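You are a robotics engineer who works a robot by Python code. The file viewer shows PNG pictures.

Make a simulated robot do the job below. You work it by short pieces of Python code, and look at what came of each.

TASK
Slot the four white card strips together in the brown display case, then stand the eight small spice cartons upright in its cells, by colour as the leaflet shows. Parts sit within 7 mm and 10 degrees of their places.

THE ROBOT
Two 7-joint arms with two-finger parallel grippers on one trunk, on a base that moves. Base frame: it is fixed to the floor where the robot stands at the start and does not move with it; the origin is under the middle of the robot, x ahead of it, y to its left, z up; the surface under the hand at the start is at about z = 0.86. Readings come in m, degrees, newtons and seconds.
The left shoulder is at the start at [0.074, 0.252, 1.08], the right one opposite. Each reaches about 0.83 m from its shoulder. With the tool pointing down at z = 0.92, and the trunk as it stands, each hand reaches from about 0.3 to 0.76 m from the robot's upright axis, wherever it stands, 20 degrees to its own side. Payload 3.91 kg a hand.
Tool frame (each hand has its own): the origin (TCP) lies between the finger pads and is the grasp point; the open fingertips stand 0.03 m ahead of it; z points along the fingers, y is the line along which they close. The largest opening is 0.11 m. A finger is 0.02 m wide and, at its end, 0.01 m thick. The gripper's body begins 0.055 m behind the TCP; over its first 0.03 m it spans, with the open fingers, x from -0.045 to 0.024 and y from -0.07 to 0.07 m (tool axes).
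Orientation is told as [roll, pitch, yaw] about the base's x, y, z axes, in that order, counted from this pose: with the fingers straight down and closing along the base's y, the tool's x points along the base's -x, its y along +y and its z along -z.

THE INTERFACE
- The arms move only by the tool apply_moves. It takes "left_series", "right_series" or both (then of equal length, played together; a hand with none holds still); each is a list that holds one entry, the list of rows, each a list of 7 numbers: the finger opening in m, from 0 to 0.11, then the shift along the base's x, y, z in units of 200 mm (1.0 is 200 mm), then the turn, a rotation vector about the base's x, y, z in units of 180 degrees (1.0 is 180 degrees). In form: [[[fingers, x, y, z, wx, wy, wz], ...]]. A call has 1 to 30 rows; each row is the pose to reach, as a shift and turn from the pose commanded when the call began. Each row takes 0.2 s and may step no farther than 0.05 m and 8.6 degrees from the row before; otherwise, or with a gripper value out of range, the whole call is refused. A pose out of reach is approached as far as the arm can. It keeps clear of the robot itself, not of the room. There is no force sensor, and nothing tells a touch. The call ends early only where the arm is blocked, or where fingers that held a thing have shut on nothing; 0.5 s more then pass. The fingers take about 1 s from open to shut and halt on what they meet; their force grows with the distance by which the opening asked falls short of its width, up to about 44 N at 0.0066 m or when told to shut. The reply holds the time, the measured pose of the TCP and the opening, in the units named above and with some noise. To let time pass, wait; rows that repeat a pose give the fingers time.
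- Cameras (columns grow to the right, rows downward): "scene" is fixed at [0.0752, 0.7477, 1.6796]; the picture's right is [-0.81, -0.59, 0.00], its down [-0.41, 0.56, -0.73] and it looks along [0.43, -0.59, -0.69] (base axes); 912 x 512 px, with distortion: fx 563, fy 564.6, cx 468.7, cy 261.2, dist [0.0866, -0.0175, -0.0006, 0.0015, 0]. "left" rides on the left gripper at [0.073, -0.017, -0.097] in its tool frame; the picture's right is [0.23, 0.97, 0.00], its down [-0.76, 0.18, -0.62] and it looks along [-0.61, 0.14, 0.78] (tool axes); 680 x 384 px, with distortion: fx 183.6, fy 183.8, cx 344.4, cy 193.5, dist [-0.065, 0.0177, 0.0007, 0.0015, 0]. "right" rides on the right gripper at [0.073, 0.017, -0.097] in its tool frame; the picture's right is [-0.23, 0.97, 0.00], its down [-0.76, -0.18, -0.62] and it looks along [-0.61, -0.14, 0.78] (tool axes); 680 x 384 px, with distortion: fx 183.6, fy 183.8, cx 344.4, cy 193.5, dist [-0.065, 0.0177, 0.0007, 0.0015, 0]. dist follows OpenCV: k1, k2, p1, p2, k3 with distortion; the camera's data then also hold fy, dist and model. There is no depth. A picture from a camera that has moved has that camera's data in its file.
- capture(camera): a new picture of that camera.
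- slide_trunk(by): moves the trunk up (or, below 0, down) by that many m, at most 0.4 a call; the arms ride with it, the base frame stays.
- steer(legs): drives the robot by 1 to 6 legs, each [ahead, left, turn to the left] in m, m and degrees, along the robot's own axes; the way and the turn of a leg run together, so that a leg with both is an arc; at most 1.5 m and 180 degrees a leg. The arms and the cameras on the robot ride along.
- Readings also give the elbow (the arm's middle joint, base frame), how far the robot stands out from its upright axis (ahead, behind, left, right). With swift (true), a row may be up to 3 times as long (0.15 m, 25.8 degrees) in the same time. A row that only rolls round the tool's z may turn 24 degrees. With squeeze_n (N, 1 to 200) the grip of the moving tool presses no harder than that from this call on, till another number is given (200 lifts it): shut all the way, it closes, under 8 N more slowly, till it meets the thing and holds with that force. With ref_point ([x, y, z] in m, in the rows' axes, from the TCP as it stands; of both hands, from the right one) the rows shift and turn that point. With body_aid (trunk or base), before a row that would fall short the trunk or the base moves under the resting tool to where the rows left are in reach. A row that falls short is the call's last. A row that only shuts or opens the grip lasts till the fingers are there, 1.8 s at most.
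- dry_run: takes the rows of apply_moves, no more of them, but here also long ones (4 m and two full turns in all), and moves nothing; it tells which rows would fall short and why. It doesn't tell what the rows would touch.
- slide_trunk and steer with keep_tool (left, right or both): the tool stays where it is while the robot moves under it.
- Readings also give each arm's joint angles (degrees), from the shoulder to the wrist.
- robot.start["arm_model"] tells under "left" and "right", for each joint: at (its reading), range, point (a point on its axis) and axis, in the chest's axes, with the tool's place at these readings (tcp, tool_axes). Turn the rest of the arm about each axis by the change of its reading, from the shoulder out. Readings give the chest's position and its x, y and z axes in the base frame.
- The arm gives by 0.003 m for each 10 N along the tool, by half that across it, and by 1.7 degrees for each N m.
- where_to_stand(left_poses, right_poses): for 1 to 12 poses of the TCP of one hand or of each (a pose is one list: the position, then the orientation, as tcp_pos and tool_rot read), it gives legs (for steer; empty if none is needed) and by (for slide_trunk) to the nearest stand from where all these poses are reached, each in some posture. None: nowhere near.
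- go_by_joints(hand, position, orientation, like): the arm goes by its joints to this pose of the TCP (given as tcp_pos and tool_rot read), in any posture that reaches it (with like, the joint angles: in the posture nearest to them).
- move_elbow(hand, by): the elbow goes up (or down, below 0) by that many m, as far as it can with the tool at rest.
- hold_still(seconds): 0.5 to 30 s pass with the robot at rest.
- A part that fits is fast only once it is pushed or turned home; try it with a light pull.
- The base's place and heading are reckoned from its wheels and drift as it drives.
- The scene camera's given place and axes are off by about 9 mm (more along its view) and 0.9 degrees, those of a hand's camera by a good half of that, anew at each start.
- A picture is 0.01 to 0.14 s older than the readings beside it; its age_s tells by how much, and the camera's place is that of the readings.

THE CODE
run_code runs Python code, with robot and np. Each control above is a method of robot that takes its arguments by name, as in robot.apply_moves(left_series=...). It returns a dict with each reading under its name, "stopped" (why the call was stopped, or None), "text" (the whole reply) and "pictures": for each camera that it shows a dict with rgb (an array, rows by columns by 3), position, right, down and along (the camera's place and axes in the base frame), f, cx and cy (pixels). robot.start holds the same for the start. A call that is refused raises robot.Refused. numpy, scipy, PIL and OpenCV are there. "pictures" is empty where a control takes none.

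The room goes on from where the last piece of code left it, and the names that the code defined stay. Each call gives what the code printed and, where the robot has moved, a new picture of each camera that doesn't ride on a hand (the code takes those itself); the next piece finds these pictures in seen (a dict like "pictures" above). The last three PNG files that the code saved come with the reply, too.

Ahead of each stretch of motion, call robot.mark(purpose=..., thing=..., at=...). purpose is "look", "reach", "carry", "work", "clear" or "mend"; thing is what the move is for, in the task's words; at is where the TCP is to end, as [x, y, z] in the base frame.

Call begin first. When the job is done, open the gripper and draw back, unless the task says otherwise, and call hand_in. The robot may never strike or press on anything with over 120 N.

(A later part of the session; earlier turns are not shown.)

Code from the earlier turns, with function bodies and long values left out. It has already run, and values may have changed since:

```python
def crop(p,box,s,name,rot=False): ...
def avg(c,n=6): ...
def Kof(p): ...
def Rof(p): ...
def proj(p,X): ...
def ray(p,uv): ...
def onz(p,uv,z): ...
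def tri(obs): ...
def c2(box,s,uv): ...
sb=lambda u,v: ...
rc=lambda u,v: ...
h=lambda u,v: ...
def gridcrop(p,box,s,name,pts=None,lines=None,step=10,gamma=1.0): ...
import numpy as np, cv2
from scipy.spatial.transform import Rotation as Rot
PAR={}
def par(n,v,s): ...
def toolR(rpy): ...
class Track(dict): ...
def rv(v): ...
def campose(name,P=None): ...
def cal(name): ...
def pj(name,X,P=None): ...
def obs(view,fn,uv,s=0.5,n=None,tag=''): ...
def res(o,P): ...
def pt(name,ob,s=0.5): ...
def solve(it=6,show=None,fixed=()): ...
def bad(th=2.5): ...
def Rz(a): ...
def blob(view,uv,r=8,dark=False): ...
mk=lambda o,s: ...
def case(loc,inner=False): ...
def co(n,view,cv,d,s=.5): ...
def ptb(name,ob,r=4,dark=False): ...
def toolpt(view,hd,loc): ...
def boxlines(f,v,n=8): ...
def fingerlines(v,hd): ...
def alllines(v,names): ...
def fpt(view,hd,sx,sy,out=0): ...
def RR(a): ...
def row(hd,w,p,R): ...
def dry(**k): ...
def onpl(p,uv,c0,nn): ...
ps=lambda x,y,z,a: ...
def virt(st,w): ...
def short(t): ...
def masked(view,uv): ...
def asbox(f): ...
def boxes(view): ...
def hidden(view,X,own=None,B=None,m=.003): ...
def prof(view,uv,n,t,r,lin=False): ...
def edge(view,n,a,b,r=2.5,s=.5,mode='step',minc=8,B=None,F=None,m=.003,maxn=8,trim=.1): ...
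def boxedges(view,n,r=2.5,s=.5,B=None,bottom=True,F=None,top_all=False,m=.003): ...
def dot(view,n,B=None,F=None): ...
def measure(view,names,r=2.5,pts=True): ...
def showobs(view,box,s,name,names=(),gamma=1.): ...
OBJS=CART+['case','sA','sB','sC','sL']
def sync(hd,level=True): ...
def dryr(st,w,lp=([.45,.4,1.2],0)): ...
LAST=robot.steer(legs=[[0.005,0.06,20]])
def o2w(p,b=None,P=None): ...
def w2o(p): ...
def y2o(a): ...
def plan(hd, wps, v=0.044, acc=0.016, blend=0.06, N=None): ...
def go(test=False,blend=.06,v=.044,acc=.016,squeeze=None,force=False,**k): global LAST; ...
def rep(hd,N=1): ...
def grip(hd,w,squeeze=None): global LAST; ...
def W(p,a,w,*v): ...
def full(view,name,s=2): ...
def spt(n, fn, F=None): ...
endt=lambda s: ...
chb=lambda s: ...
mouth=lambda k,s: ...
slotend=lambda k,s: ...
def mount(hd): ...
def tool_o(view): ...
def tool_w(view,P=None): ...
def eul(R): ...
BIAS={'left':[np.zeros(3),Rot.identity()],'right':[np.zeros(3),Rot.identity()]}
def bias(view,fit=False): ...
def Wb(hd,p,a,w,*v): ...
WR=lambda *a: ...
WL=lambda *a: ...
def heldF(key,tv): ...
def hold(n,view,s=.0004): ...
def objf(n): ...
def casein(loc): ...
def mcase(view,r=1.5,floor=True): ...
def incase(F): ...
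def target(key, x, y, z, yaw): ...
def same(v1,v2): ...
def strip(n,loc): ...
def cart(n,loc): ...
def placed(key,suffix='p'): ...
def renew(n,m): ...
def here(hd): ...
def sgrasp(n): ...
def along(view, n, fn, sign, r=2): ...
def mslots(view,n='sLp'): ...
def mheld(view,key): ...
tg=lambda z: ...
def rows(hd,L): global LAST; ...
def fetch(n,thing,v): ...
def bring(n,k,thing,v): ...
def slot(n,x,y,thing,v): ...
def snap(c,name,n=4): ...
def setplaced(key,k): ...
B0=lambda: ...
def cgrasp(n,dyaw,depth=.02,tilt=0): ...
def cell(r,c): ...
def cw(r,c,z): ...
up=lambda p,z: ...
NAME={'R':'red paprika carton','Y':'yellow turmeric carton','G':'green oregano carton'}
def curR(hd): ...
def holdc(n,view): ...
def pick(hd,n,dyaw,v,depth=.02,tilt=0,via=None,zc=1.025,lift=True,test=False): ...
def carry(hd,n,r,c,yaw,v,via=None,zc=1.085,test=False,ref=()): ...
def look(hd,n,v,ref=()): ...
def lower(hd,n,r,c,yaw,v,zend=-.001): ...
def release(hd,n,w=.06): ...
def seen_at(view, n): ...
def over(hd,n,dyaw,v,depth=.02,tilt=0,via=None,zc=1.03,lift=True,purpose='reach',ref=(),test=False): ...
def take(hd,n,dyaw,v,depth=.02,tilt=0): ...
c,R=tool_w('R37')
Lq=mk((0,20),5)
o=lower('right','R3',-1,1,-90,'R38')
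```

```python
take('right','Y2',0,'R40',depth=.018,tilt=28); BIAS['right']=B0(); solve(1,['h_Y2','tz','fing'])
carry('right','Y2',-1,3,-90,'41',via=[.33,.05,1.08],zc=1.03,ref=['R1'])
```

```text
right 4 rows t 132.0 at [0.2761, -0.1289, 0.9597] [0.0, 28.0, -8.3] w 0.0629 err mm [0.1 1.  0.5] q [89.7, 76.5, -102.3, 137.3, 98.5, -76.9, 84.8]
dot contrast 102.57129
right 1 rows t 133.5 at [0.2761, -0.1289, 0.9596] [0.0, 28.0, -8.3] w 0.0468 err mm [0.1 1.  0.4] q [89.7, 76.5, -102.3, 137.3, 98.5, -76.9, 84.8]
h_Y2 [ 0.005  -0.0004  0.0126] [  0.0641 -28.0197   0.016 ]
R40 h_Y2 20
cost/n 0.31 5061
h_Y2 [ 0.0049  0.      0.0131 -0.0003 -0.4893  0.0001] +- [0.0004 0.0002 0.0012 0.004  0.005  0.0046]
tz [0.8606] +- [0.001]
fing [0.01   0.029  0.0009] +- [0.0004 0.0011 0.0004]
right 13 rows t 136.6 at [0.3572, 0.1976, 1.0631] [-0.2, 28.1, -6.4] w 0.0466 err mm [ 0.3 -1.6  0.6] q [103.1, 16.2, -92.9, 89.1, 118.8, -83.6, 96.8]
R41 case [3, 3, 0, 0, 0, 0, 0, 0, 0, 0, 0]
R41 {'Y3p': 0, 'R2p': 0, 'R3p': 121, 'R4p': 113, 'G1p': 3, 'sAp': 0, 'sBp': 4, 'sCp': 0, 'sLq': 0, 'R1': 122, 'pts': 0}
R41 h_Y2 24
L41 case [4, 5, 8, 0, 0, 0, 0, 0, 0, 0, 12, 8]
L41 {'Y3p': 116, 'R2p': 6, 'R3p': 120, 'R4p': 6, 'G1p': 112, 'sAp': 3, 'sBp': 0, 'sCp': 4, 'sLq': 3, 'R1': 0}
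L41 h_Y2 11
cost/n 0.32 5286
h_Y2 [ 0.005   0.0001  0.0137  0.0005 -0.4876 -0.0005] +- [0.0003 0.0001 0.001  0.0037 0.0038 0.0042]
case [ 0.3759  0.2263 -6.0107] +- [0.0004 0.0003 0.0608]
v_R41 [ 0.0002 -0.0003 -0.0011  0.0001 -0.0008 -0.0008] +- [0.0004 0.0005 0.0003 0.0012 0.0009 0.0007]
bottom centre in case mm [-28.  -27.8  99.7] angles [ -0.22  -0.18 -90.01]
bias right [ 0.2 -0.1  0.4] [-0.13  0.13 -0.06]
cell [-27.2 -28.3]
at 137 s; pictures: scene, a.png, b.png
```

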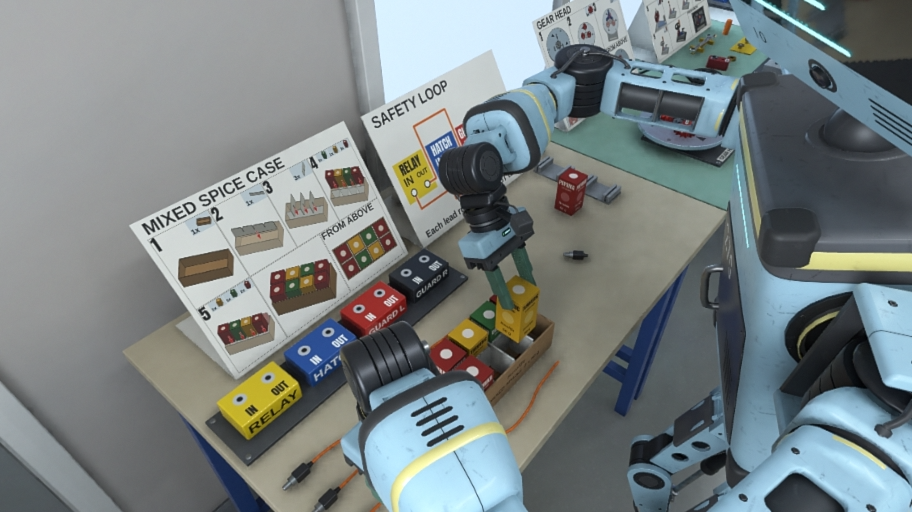

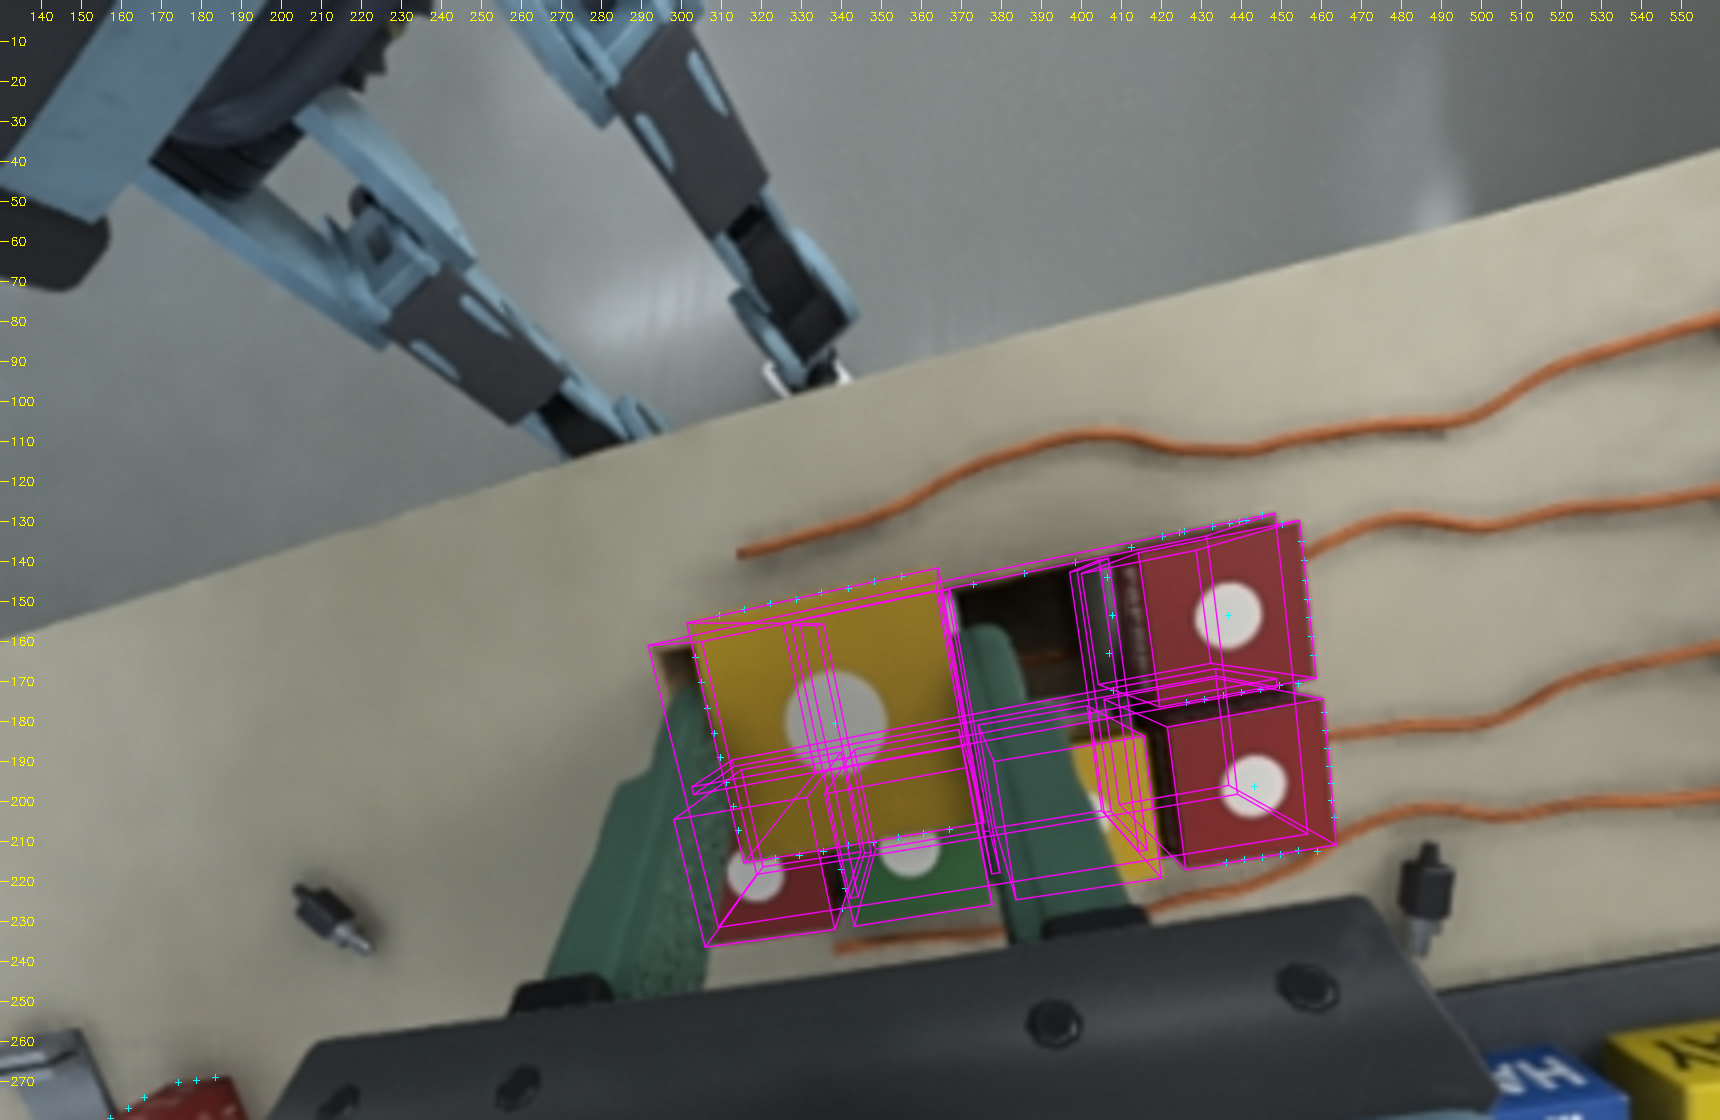

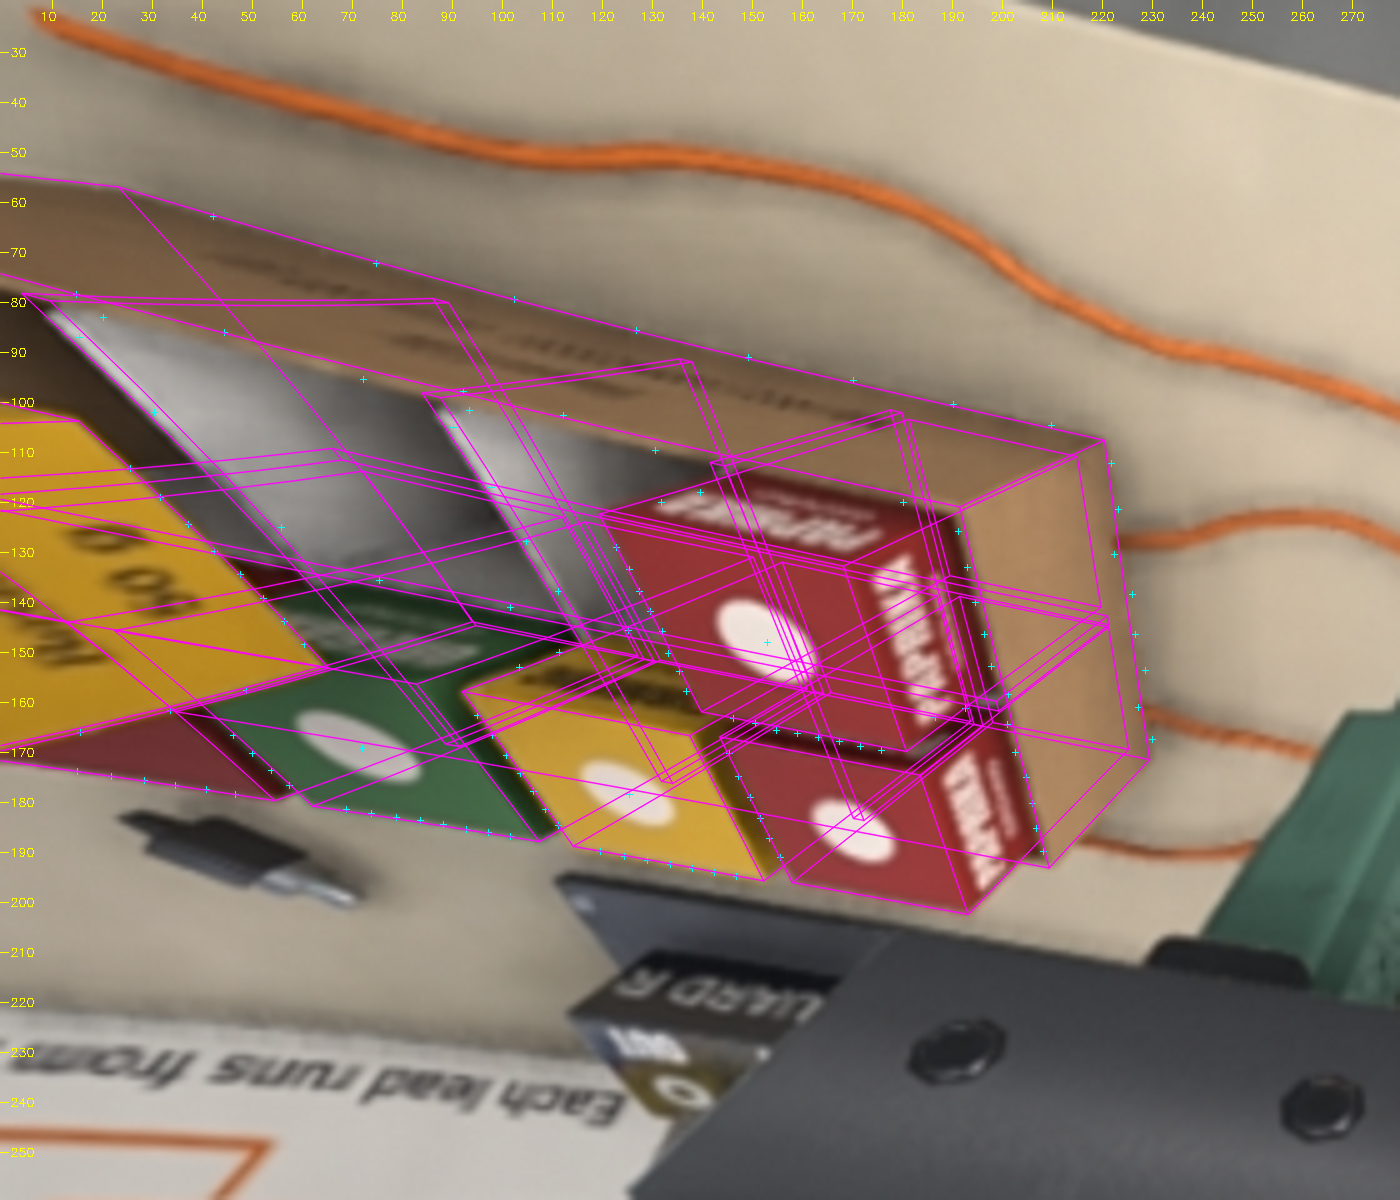

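```python
o=lower('right','Y2',-1,3,-90,'R42'); assert o[2]<.0025
release('right','Y2'); BIAS['right']=B0()
over('right','R1',0,'R43',depth=.009,via=[.43,-.03,1.03])
take('right','R1',0,'R44',depth=.009); BIAS['right']=B0(); solve(1,['h_R1','fing'])
```

```text
bottom centre in case mm [-28.  -27.8  99.7] angles [ -0.22  -0.18 -90.01]
right 9 rows t 138.8 at [0.3575, 0.1993, 0.9641] [0.0, 27.9, -6.3] w 0.0466 err mm [0.3 1.  2.2] q [94.3, 15.0, -98.1, 85.7, 111.4, -76.9, 92.1]
lag [0.0002 0.001  0.0009]
bottom centre in case mm [-27.1 -27.2  -0.1] angles [  0.04   0.08 -90.02]
right 1 rows t 139.4 at [0.3575, 0.1999, 0.9627] [0.0, 28.0, -6.3] w 0.0605 err mm [0.3 1.6 0.8] q [94.1, 15.0, -98.1, 85.7, 111.3, -76.8, 92.0]
right 16 rows t 143.0 at [0.4751, -0.2713, 0.9944] [0.1, 0.0, -5.5] w 0.0707 err mm [ 0.9 -2.   0.2] q [101.2, 89.1, -99.1, 115.5, 85.8, -80.9, 52.0]
dot contrast 138.01465
R43 {'R1': 141, 'pts': 1}
cost/n 0.32 5331
R1 [ 0.4761 -0.2679 -5.0092] +- [0.0005 0.0003 0.2764]
bias right [ 1.  -1.8  0.7] [ 0.31  0.05 -0.12]
right 3 rows t 143.9 at [0.4748, -0.2694, 0.9708] [-0.4, -0.1, -5.5] w 0.0637 err mm [ 1.3 -1.3  1.6] q [98.4, 88.0, -100.7, 114.9, 83.4, -77.3, 53.0]
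dot contrast 123.89746
right 1 rows t 145.2 at [0.4746, -0.2695, 0.9704] [-0.5, -0.1, -5.5] w 0.0468 err mm [ 1.1 -1.4  1.2] q [98.3, 88.0, -100.7, 114.9, 83.4, -77.3, 53.0]
h_R1 [-0.0004 -0.0004  0.0216] [-0.4653  0.0557  0.0002]
R44 h_R1 37
cost/n 0.32 5372
h_R1 [-0.0013  0.      0.0212 -0.0021  0.0015 -0.0001] +- [0.0004 0.0002 0.001  0.0033 0.0039 0.0046]
fing [0.01   0.0295 0.0009] +- [0.0004 0.001  0.0004]
at 145 s; pictures: scene, c.png, a.png, b.png
```

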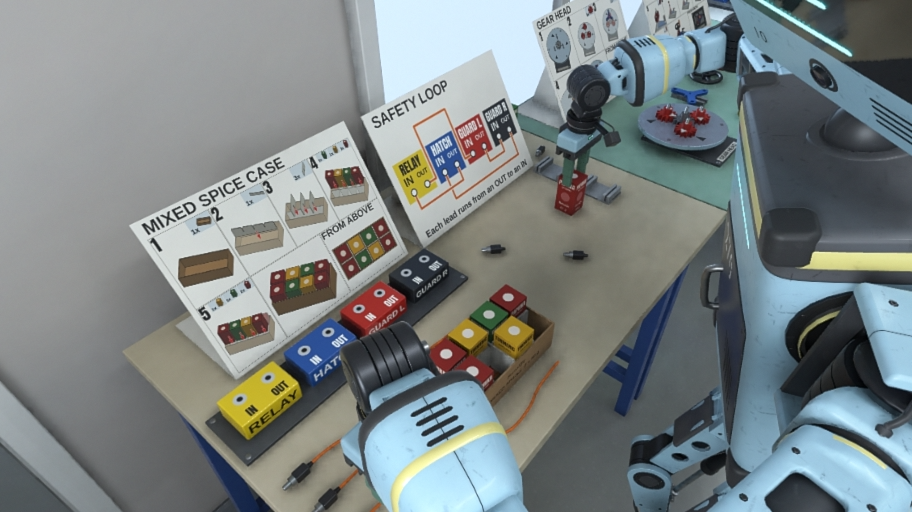

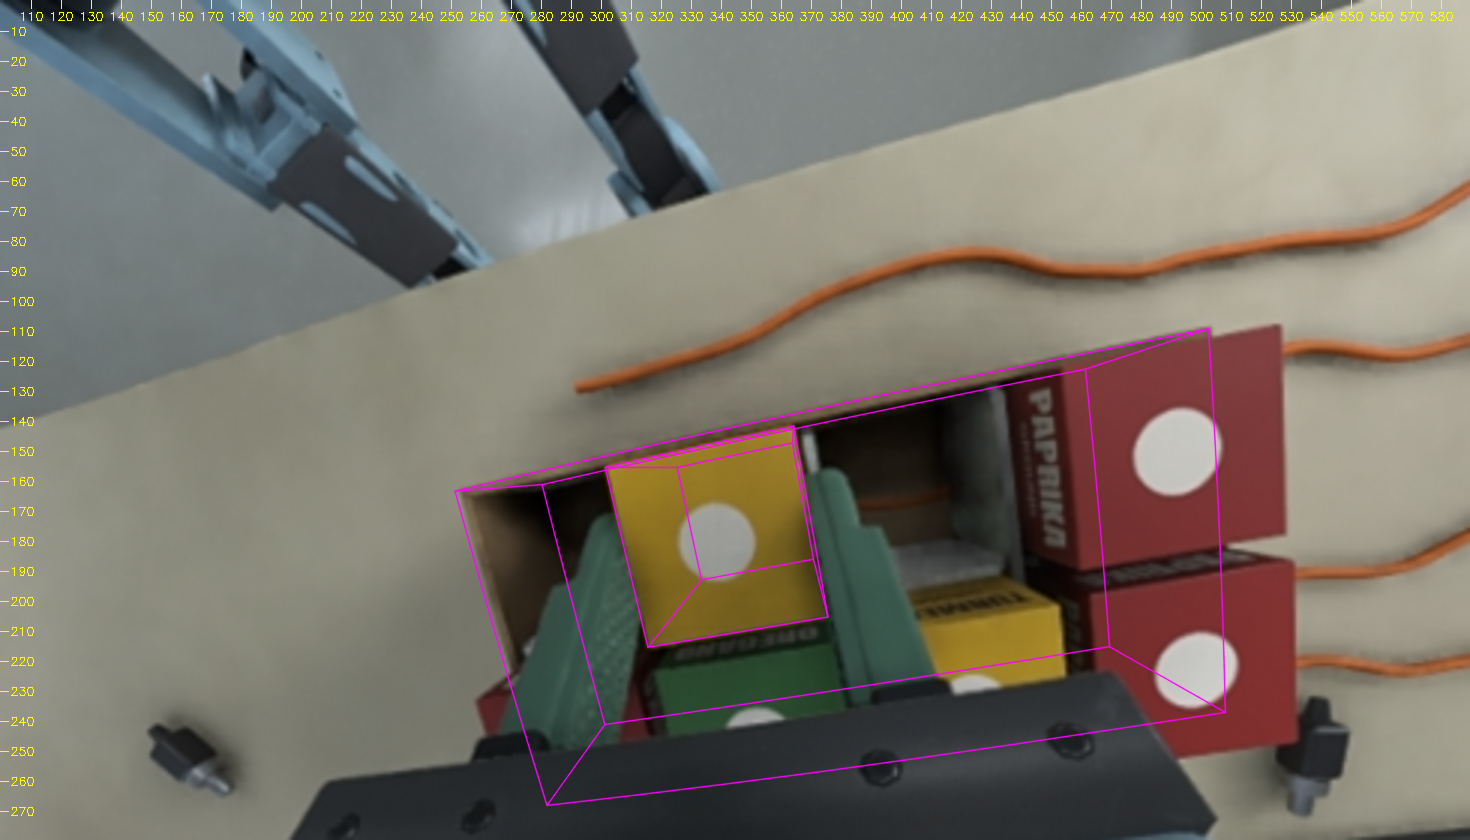

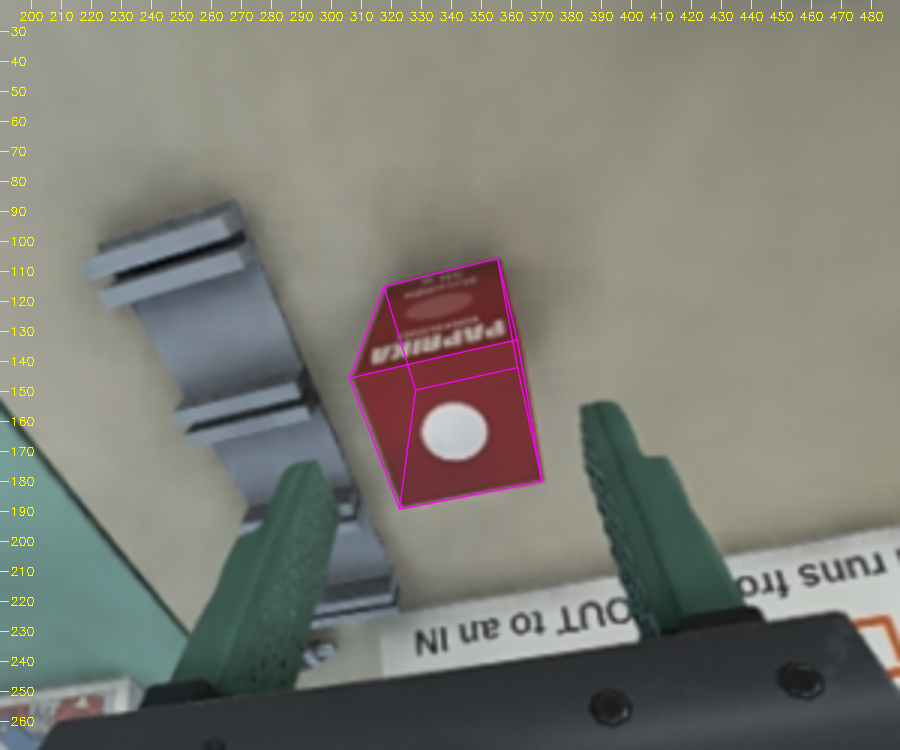

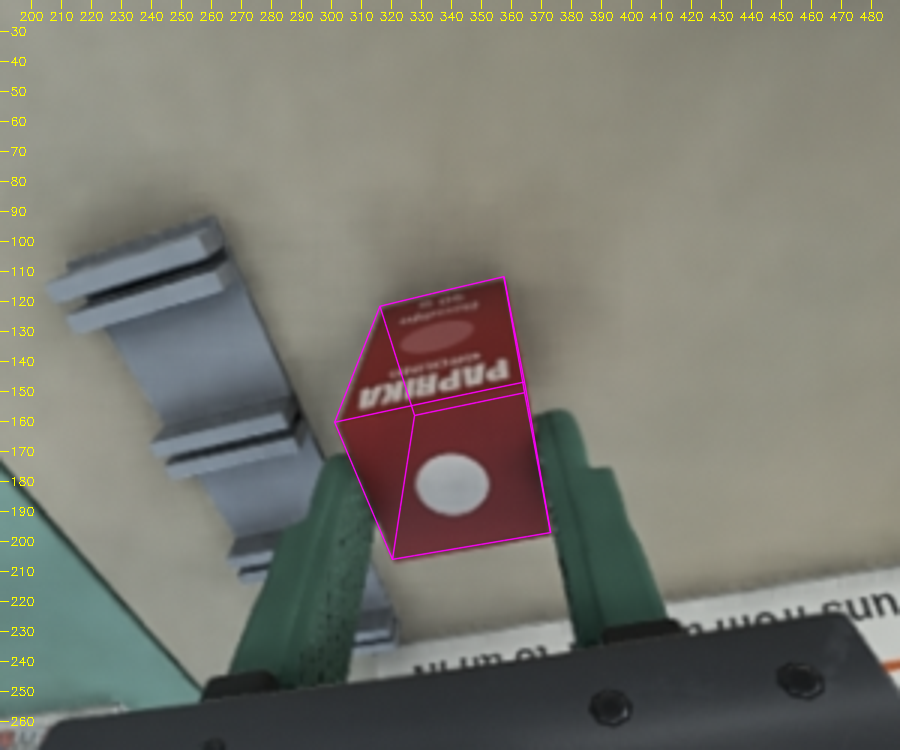

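```python
carry('right','R1',-1,4,-90,'45',via=[.39,0.0,1.085],zc=1.04)
```

```text
right 15 rows t 148.6 at [0.3377, 0.1467, 1.0748] [-0.2, -0.2, -6.7] w 0.0467 err mm [-1.4  0.5  0.8] q [111.6, 20.8, -95.5, 114.4, 97.1, -84.7, 119.3]
R45 case [6, 3, 8, 0, 0, 0, 0, 0, 0, 0, 0, 0]
R45 {'Y3p': 113, 'Y2p': 114, 'R2p': 0, 'R3p': 120, 'R4p': 113, 'G1p': 3, 'sAp': 0, 'sBp': 4, 'sCp': 0, 'sLq': 2, 'pts': 0}
R45 h_R1 33
L45 case [2, 3, 8, 0, 0, 0, 0, 0, 0, 5, 12, 8]
L45 {'Y3p': 116, 'Y2p': 10, 'R2p': 7, 'R3p': 120, 'R4p': 6, 'G1p': 116, 'sAp': 0, 'sBp': 0, 'sCp': 0, 'sLq': 0}
L45 h_R1 0
cost/n 0.33 5620
h_R1 [-0.0013  0.      0.021  -0.0045  0.0018  0.0007] +- [0.0004 0.0001 0.001  0.0029 0.0031 0.0042]
case [ 0.3759  0.2263 -6.0072] +- [0.0004 0.0003 0.0603]
v_R45 [ 0.0003  0.0001 -0.0007 -0.0003  0.0004  0.0002] +- [0.0004 0.0004 0.0005 0.0013 0.0013 0.0012]
bottom centre in case mm [-27.8 -82.4 100.5] angles [  0.06   0.08 -90.29]
bias right [-0.3 -0.4  1.1] [-0.06 -0.07 -0.24]
cell [-27.2 -82.9]
at 149 s; pictures: scene, a.png, b.png
```

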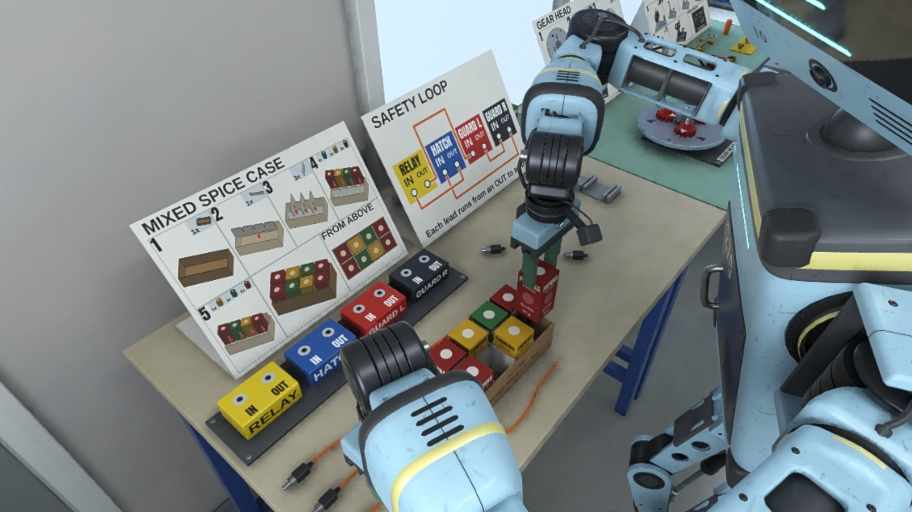

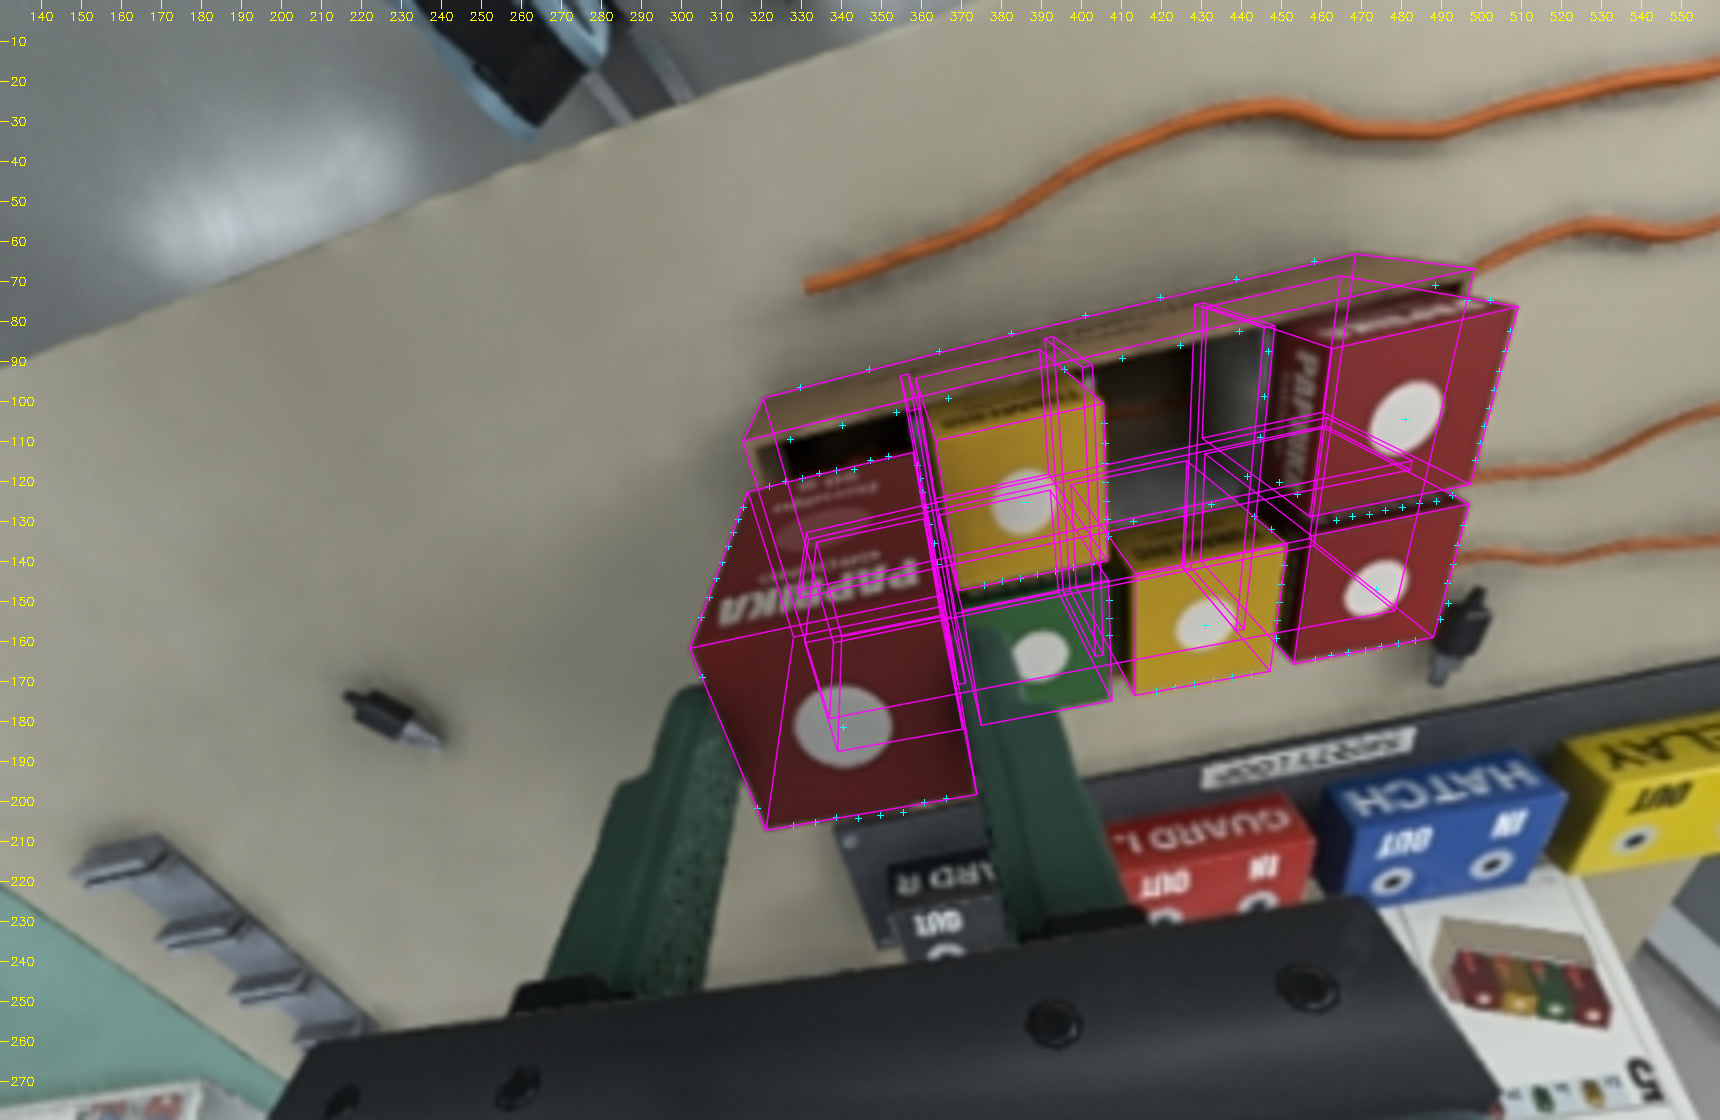

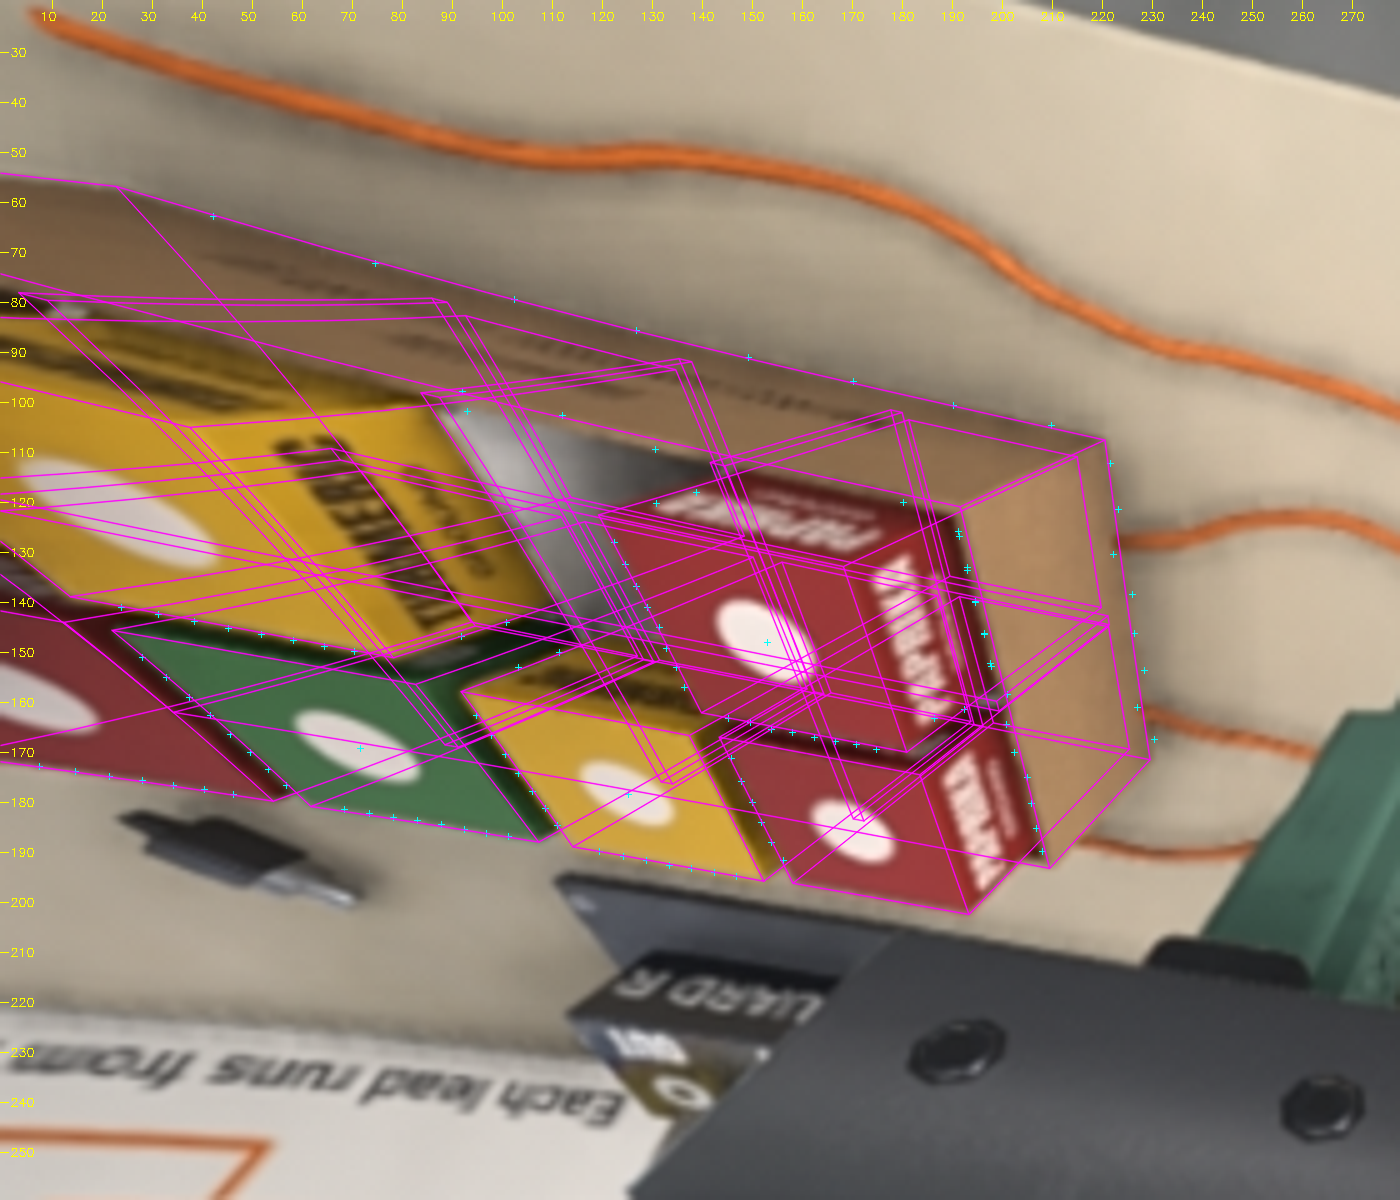

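```python
o=lower('right','R1',-1,4,-90,'R46',zend=.0098); assert o[2]<.0125
release('right','R1',.056); BIAS['right']=B0()
snap('right','R47'); print(seen_at('R47','R1p')); showobs('R47',(200,20,640,280),3,'a.png',['R1p','Y2p'])
def virt2(st,w):
    b=LAST['robot x, y, heading']; return [(Rz(b[2])@p+[b[0],b[1],0],RR(b[2])*R) for p,R in virt(st,w)]
g,R=cgrasp('G2',90,.009); p=here('right')
w=[([.55,-.25,1.05],50),([.70,-.47,1.03],R),(up(g,1.02),R),(g,R),(up(g,1.02),R),([.68,-.47,1.03],R),([.53,-.35,1.05],R),([.48,-.05,1.09],R),(cw(-1,2,1.095),84),(cw(-1,2,.985),84)]
for st in [(0.05,-.12,35),(0.02,-.1,40),(0.07,-.1,30),(0.07,-.05,35),(.08,-.08,35),(.05,-.1,40),(.03,-.14,45),(.1,-.08,25),(.1,-.12,30),(0,-.15,55)]:
    sh=Rz(st[2])@[.023,-.252,0]+[st[0],st[1],0]
    print(st,np.round(sh[:2],3),round(np.linalg.norm(sh[:2]-g[:2]),3),round(np.linalg.norm(sh[:2]-cw(-1,2,0)[:2]),3),short(dry(right=[(up(p,1.05),-6)]+virt2(st,w))))
print(robot.where_to_stand(right_poses=[list(g)+[0,0,87],up(g,1.03)+[0,0,87],list(cw(-1,2,1.09))+[0,0,84],list(cw(-1,2,.985))+[0,0,84]])['text'])
print(LAST['text'])
```

```text
bottom centre in case mm [-27.8 -82.4 100.5] angles [  0.06   0.08 -90.29]
right 9 rows t 150.8 at [0.3405, 0.1444, 0.9838] [-0.2, -0.2, -6.1] w 0.0467 err mm [ 0.7 -1.5  0.5] q [103.4, 19.9, -103.2, 113.4, 85.9, -78.1, 119.7]
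lag [ 0.0018  0.0007 -0.0007]
bottom centre in case mm [-25.3 -81.8   9.1] angles [  0.09   0.12 -89.7 ]
right 1 rows t 151.3 at [0.3405, 0.1444, 0.9838] [-0.2, -0.2, -6.1] w 0.0554 err mm [ 0.7 -1.5  0.5] q [103.4, 19.9, -103.1, 113.4, 85.8, -78.1, 119.7]
100.41943
(0.05, -0.12, 35) [ 0.213 -0.313] 0.577 0.585 ok
(0.02, -0.1, 40) [ 0.2   -0.278] 0.6 0.555 ok
(0.07, -0.1, 30) [ 0.216 -0.307] 0.577 0.579 r10 the arm would meet the robot 0.006/0.0
(0.07, -0.05, 35) [ 0.233 -0.243] 0.58 0.513 ok
(0.08, -0.08, 35) [ 0.243 -0.273] 0.56 0.54 ok
(0.05, -0.1, 40) [ 0.23  -0.278] 0.571 0.548 ok
(0.03, -0.14, 45) [ 0.224 -0.302] 0.57 0.572 ok
(0.1, -0.08, 25) [ 0.227 -0.299] 0.568 0.568 r10 the arm would meet the robot 0.024/0.0
(0.1, -0.12, 30) [ 0.246 -0.327] 0.543 0.592 r10 the arm would meet the robot 0.033/0.0
(0, -0.15, 55) [ 0.22  -0.276] 0.582 0.548 ok
legs: [[0.075, -0.15, 0.0], [0.0, 0.0, 15.0]]
by: 0.0
time_s: 151.3
left_tcp_pos: [0.3211, 0.519, 1.0419]
left_tool_rot: [0.0, 0.0, -5.0]
left_width: 0.0601
left_joint angles: [105.3, 57.5, -95.6, 102.6, -88.9, 86.7, -159.8]
left_elbow: [0.0298, 0.6238, 1.246]
right_tcp_pos: [0.3405, 0.1444, 0.9838]
right_tool_rot: [-0.2, -0.2, -6.1]
right_width: 0.0554
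right_joint angles: [103.4, 19.9, -103.1, 113.4, 85.8, -78.1, 119.7]
right_elbow: [0.4331, -0.1407, 1.2399]
right joints allow a turn about the tool's z of: [50.0, -290.0]
trunk travel left (down, up): [-0.494, 0.021]
robot x, y, heading: [-0.009, 0.0644, 19.9]
stands out: [0.515, 0.28, 0.587, 0.4]
chest position: [-0.0047, 0.0604, 1.2448]
chest axes: [[0.9193, 0.3319, -0.2117], [-0.3396, 0.9406, 0.0], [0.1992, 0.0719, 0.9773]]
at 151 s; pictures: scene, c.png, a.png
```

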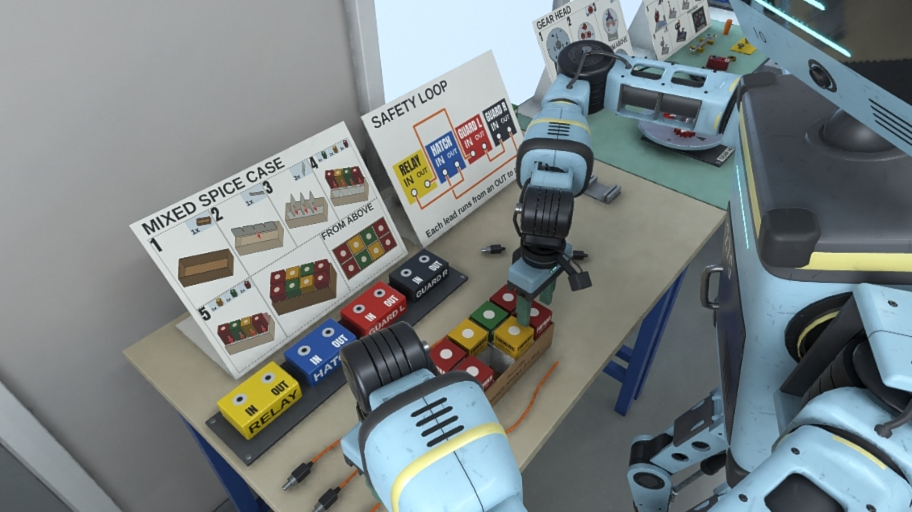

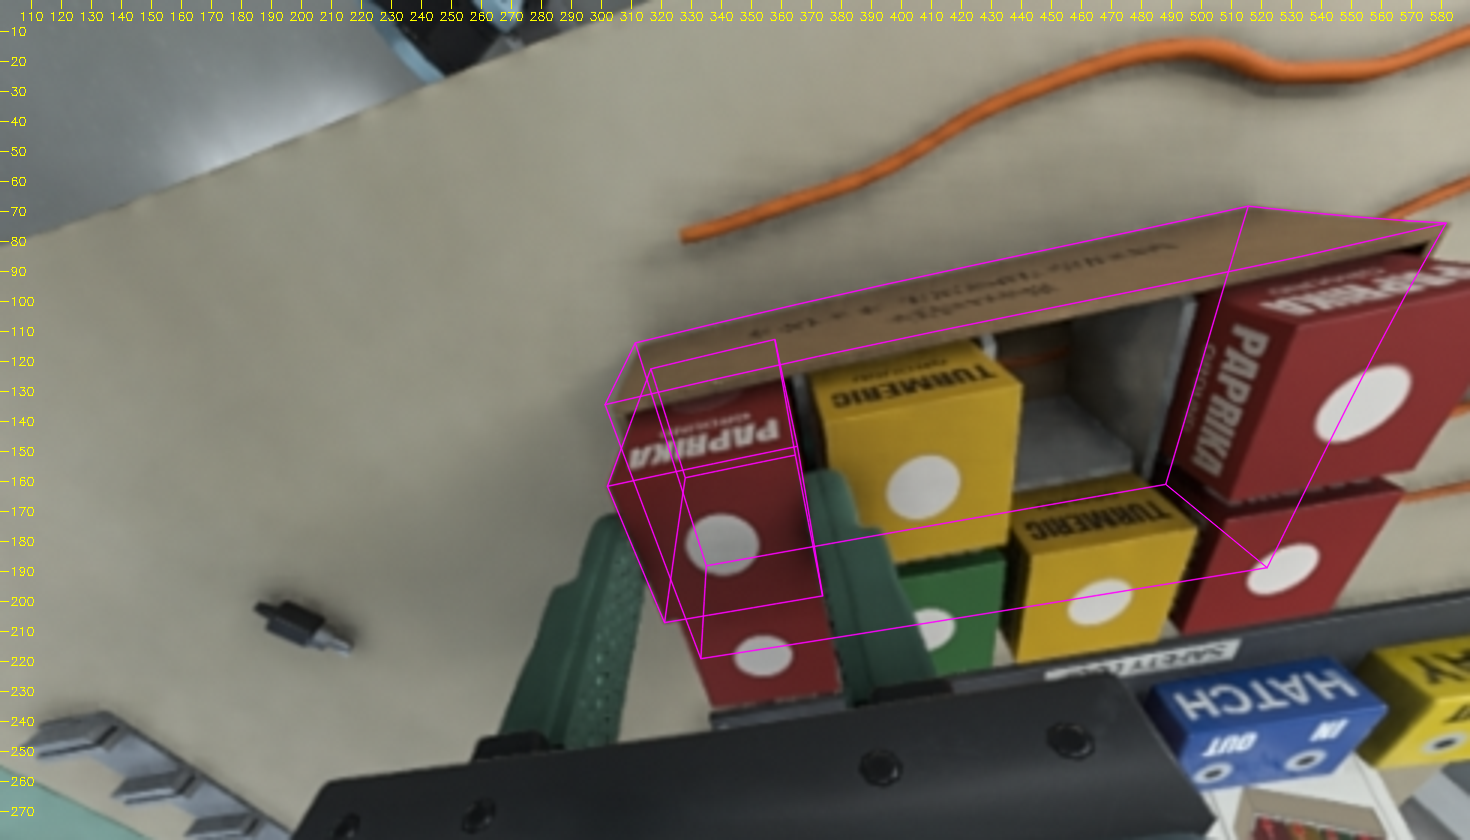

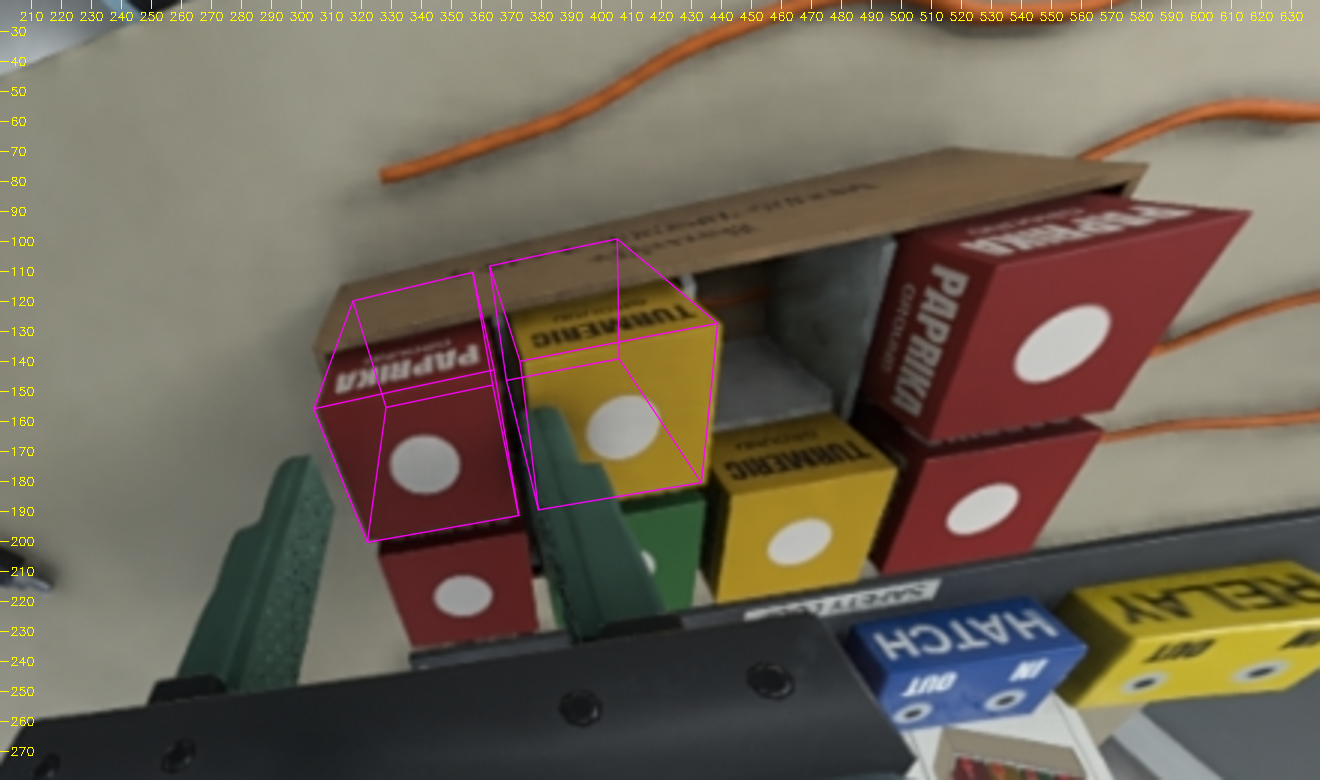

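```python
print('gear sign top corner',tri([(cal('S0'),h(1064,41)),(cal('R2v'),c2((0,0),3,(357,721)))]))
print('safety sign top corner',tri([(cal('S0'),h(983,99)),(cal('R2v'),c2((0,0),3,(561,737)))]))
p=here('right')
robot.mark(purpose='clear',thing=NAME['R'],at=list(w2o([.38,.07,1.05])))
go(right=[WR(p+[0,0,.02],-6,.056,.025),WR(up(p,1.045),-6,.06),WR([.38,.07,1.05],10,.07)],blend=[.005,.03])
g,R=cgrasp('G2',90,.009)
robot.mark(purpose='reach',thing=NAME['G'],at=list(w2o(g)))
LAST=robot.steer(legs=[[-.022,-.185,18]]); print(LAST['text'])
sync('left');sync('right')
par('b2',PAR['b1'].copy(),[.02,.02,.03]); BASE='b2'
BIAS['right']=[np.zeros(3),Rot.identity()];BIAS['left']=[np.zeros(3),Rot.identity()]
snap('right','R48');snap('left','L48')
S=[m for m in OBJS if len(m)==3 and m[0]!='s']
showobs('R48',(200,0,680,280),3,'a.png',S);showobs('L48',(0,0,480,280),3,'b.png',S)
```

```text
gear sign top corner (array([ 0.7876, -0.5859,  1.1236]), [array([0.1, 1.2]), array([-0.9,  0.9])])
safety sign top corner (array([ 0.7798, -0.3814,  1.1246]), [array([-0. , -0.2]), array([ 0.1, -0.1])])
right 7 rows t 153.3 at [0.3792, 0.0681, 1.0501] [0.0, 0.1, 9.7] w 0.0705 err mm [-0.6 -1.1  0.9] q [109.3, 36.1, -98.4, 120.9, 93.0, -83.5, 94.4]
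time_s: 155.9
left_tcp_pos: [0.237, 0.4215, 1.0426]
left_tool_rot: [-0.1, 0.0, 13.0]
left_width: 0.0601
left_joint angles: [105.1, 57.4, -95.7, 102.5, -88.9, 86.6, -159.9]
left_elbow: [-0.0723, 0.4347, 1.249]
right_tcp_pos: [0.431, 0.0126, 1.0484]
right_tool_rot: [-0.1, 0.0, 27.4]
right_width: 0.0705
right_joint angles: [109.3, 36.1, -98.4, 120.9, 93.0, -83.5, 94.5]
right_elbow: [0.5682, -0.2629, 1.2716]
trunk travel left (down, up): [-0.494, 0.02]
robot x, y, heading: [0.0676, -0.112, 37.8]
stands out: [0.515, 0.28, 0.586, 0.491]
chest position: [0.0681, -0.1148, 1.2465]
chest axes: [[0.7738, 0.598, -0.209], [-0.6114, 0.7913, 0.0005], [0.1656, 0.1274, 0.9779]]
at 156 s; pictures: scene, a.png, b.png
```

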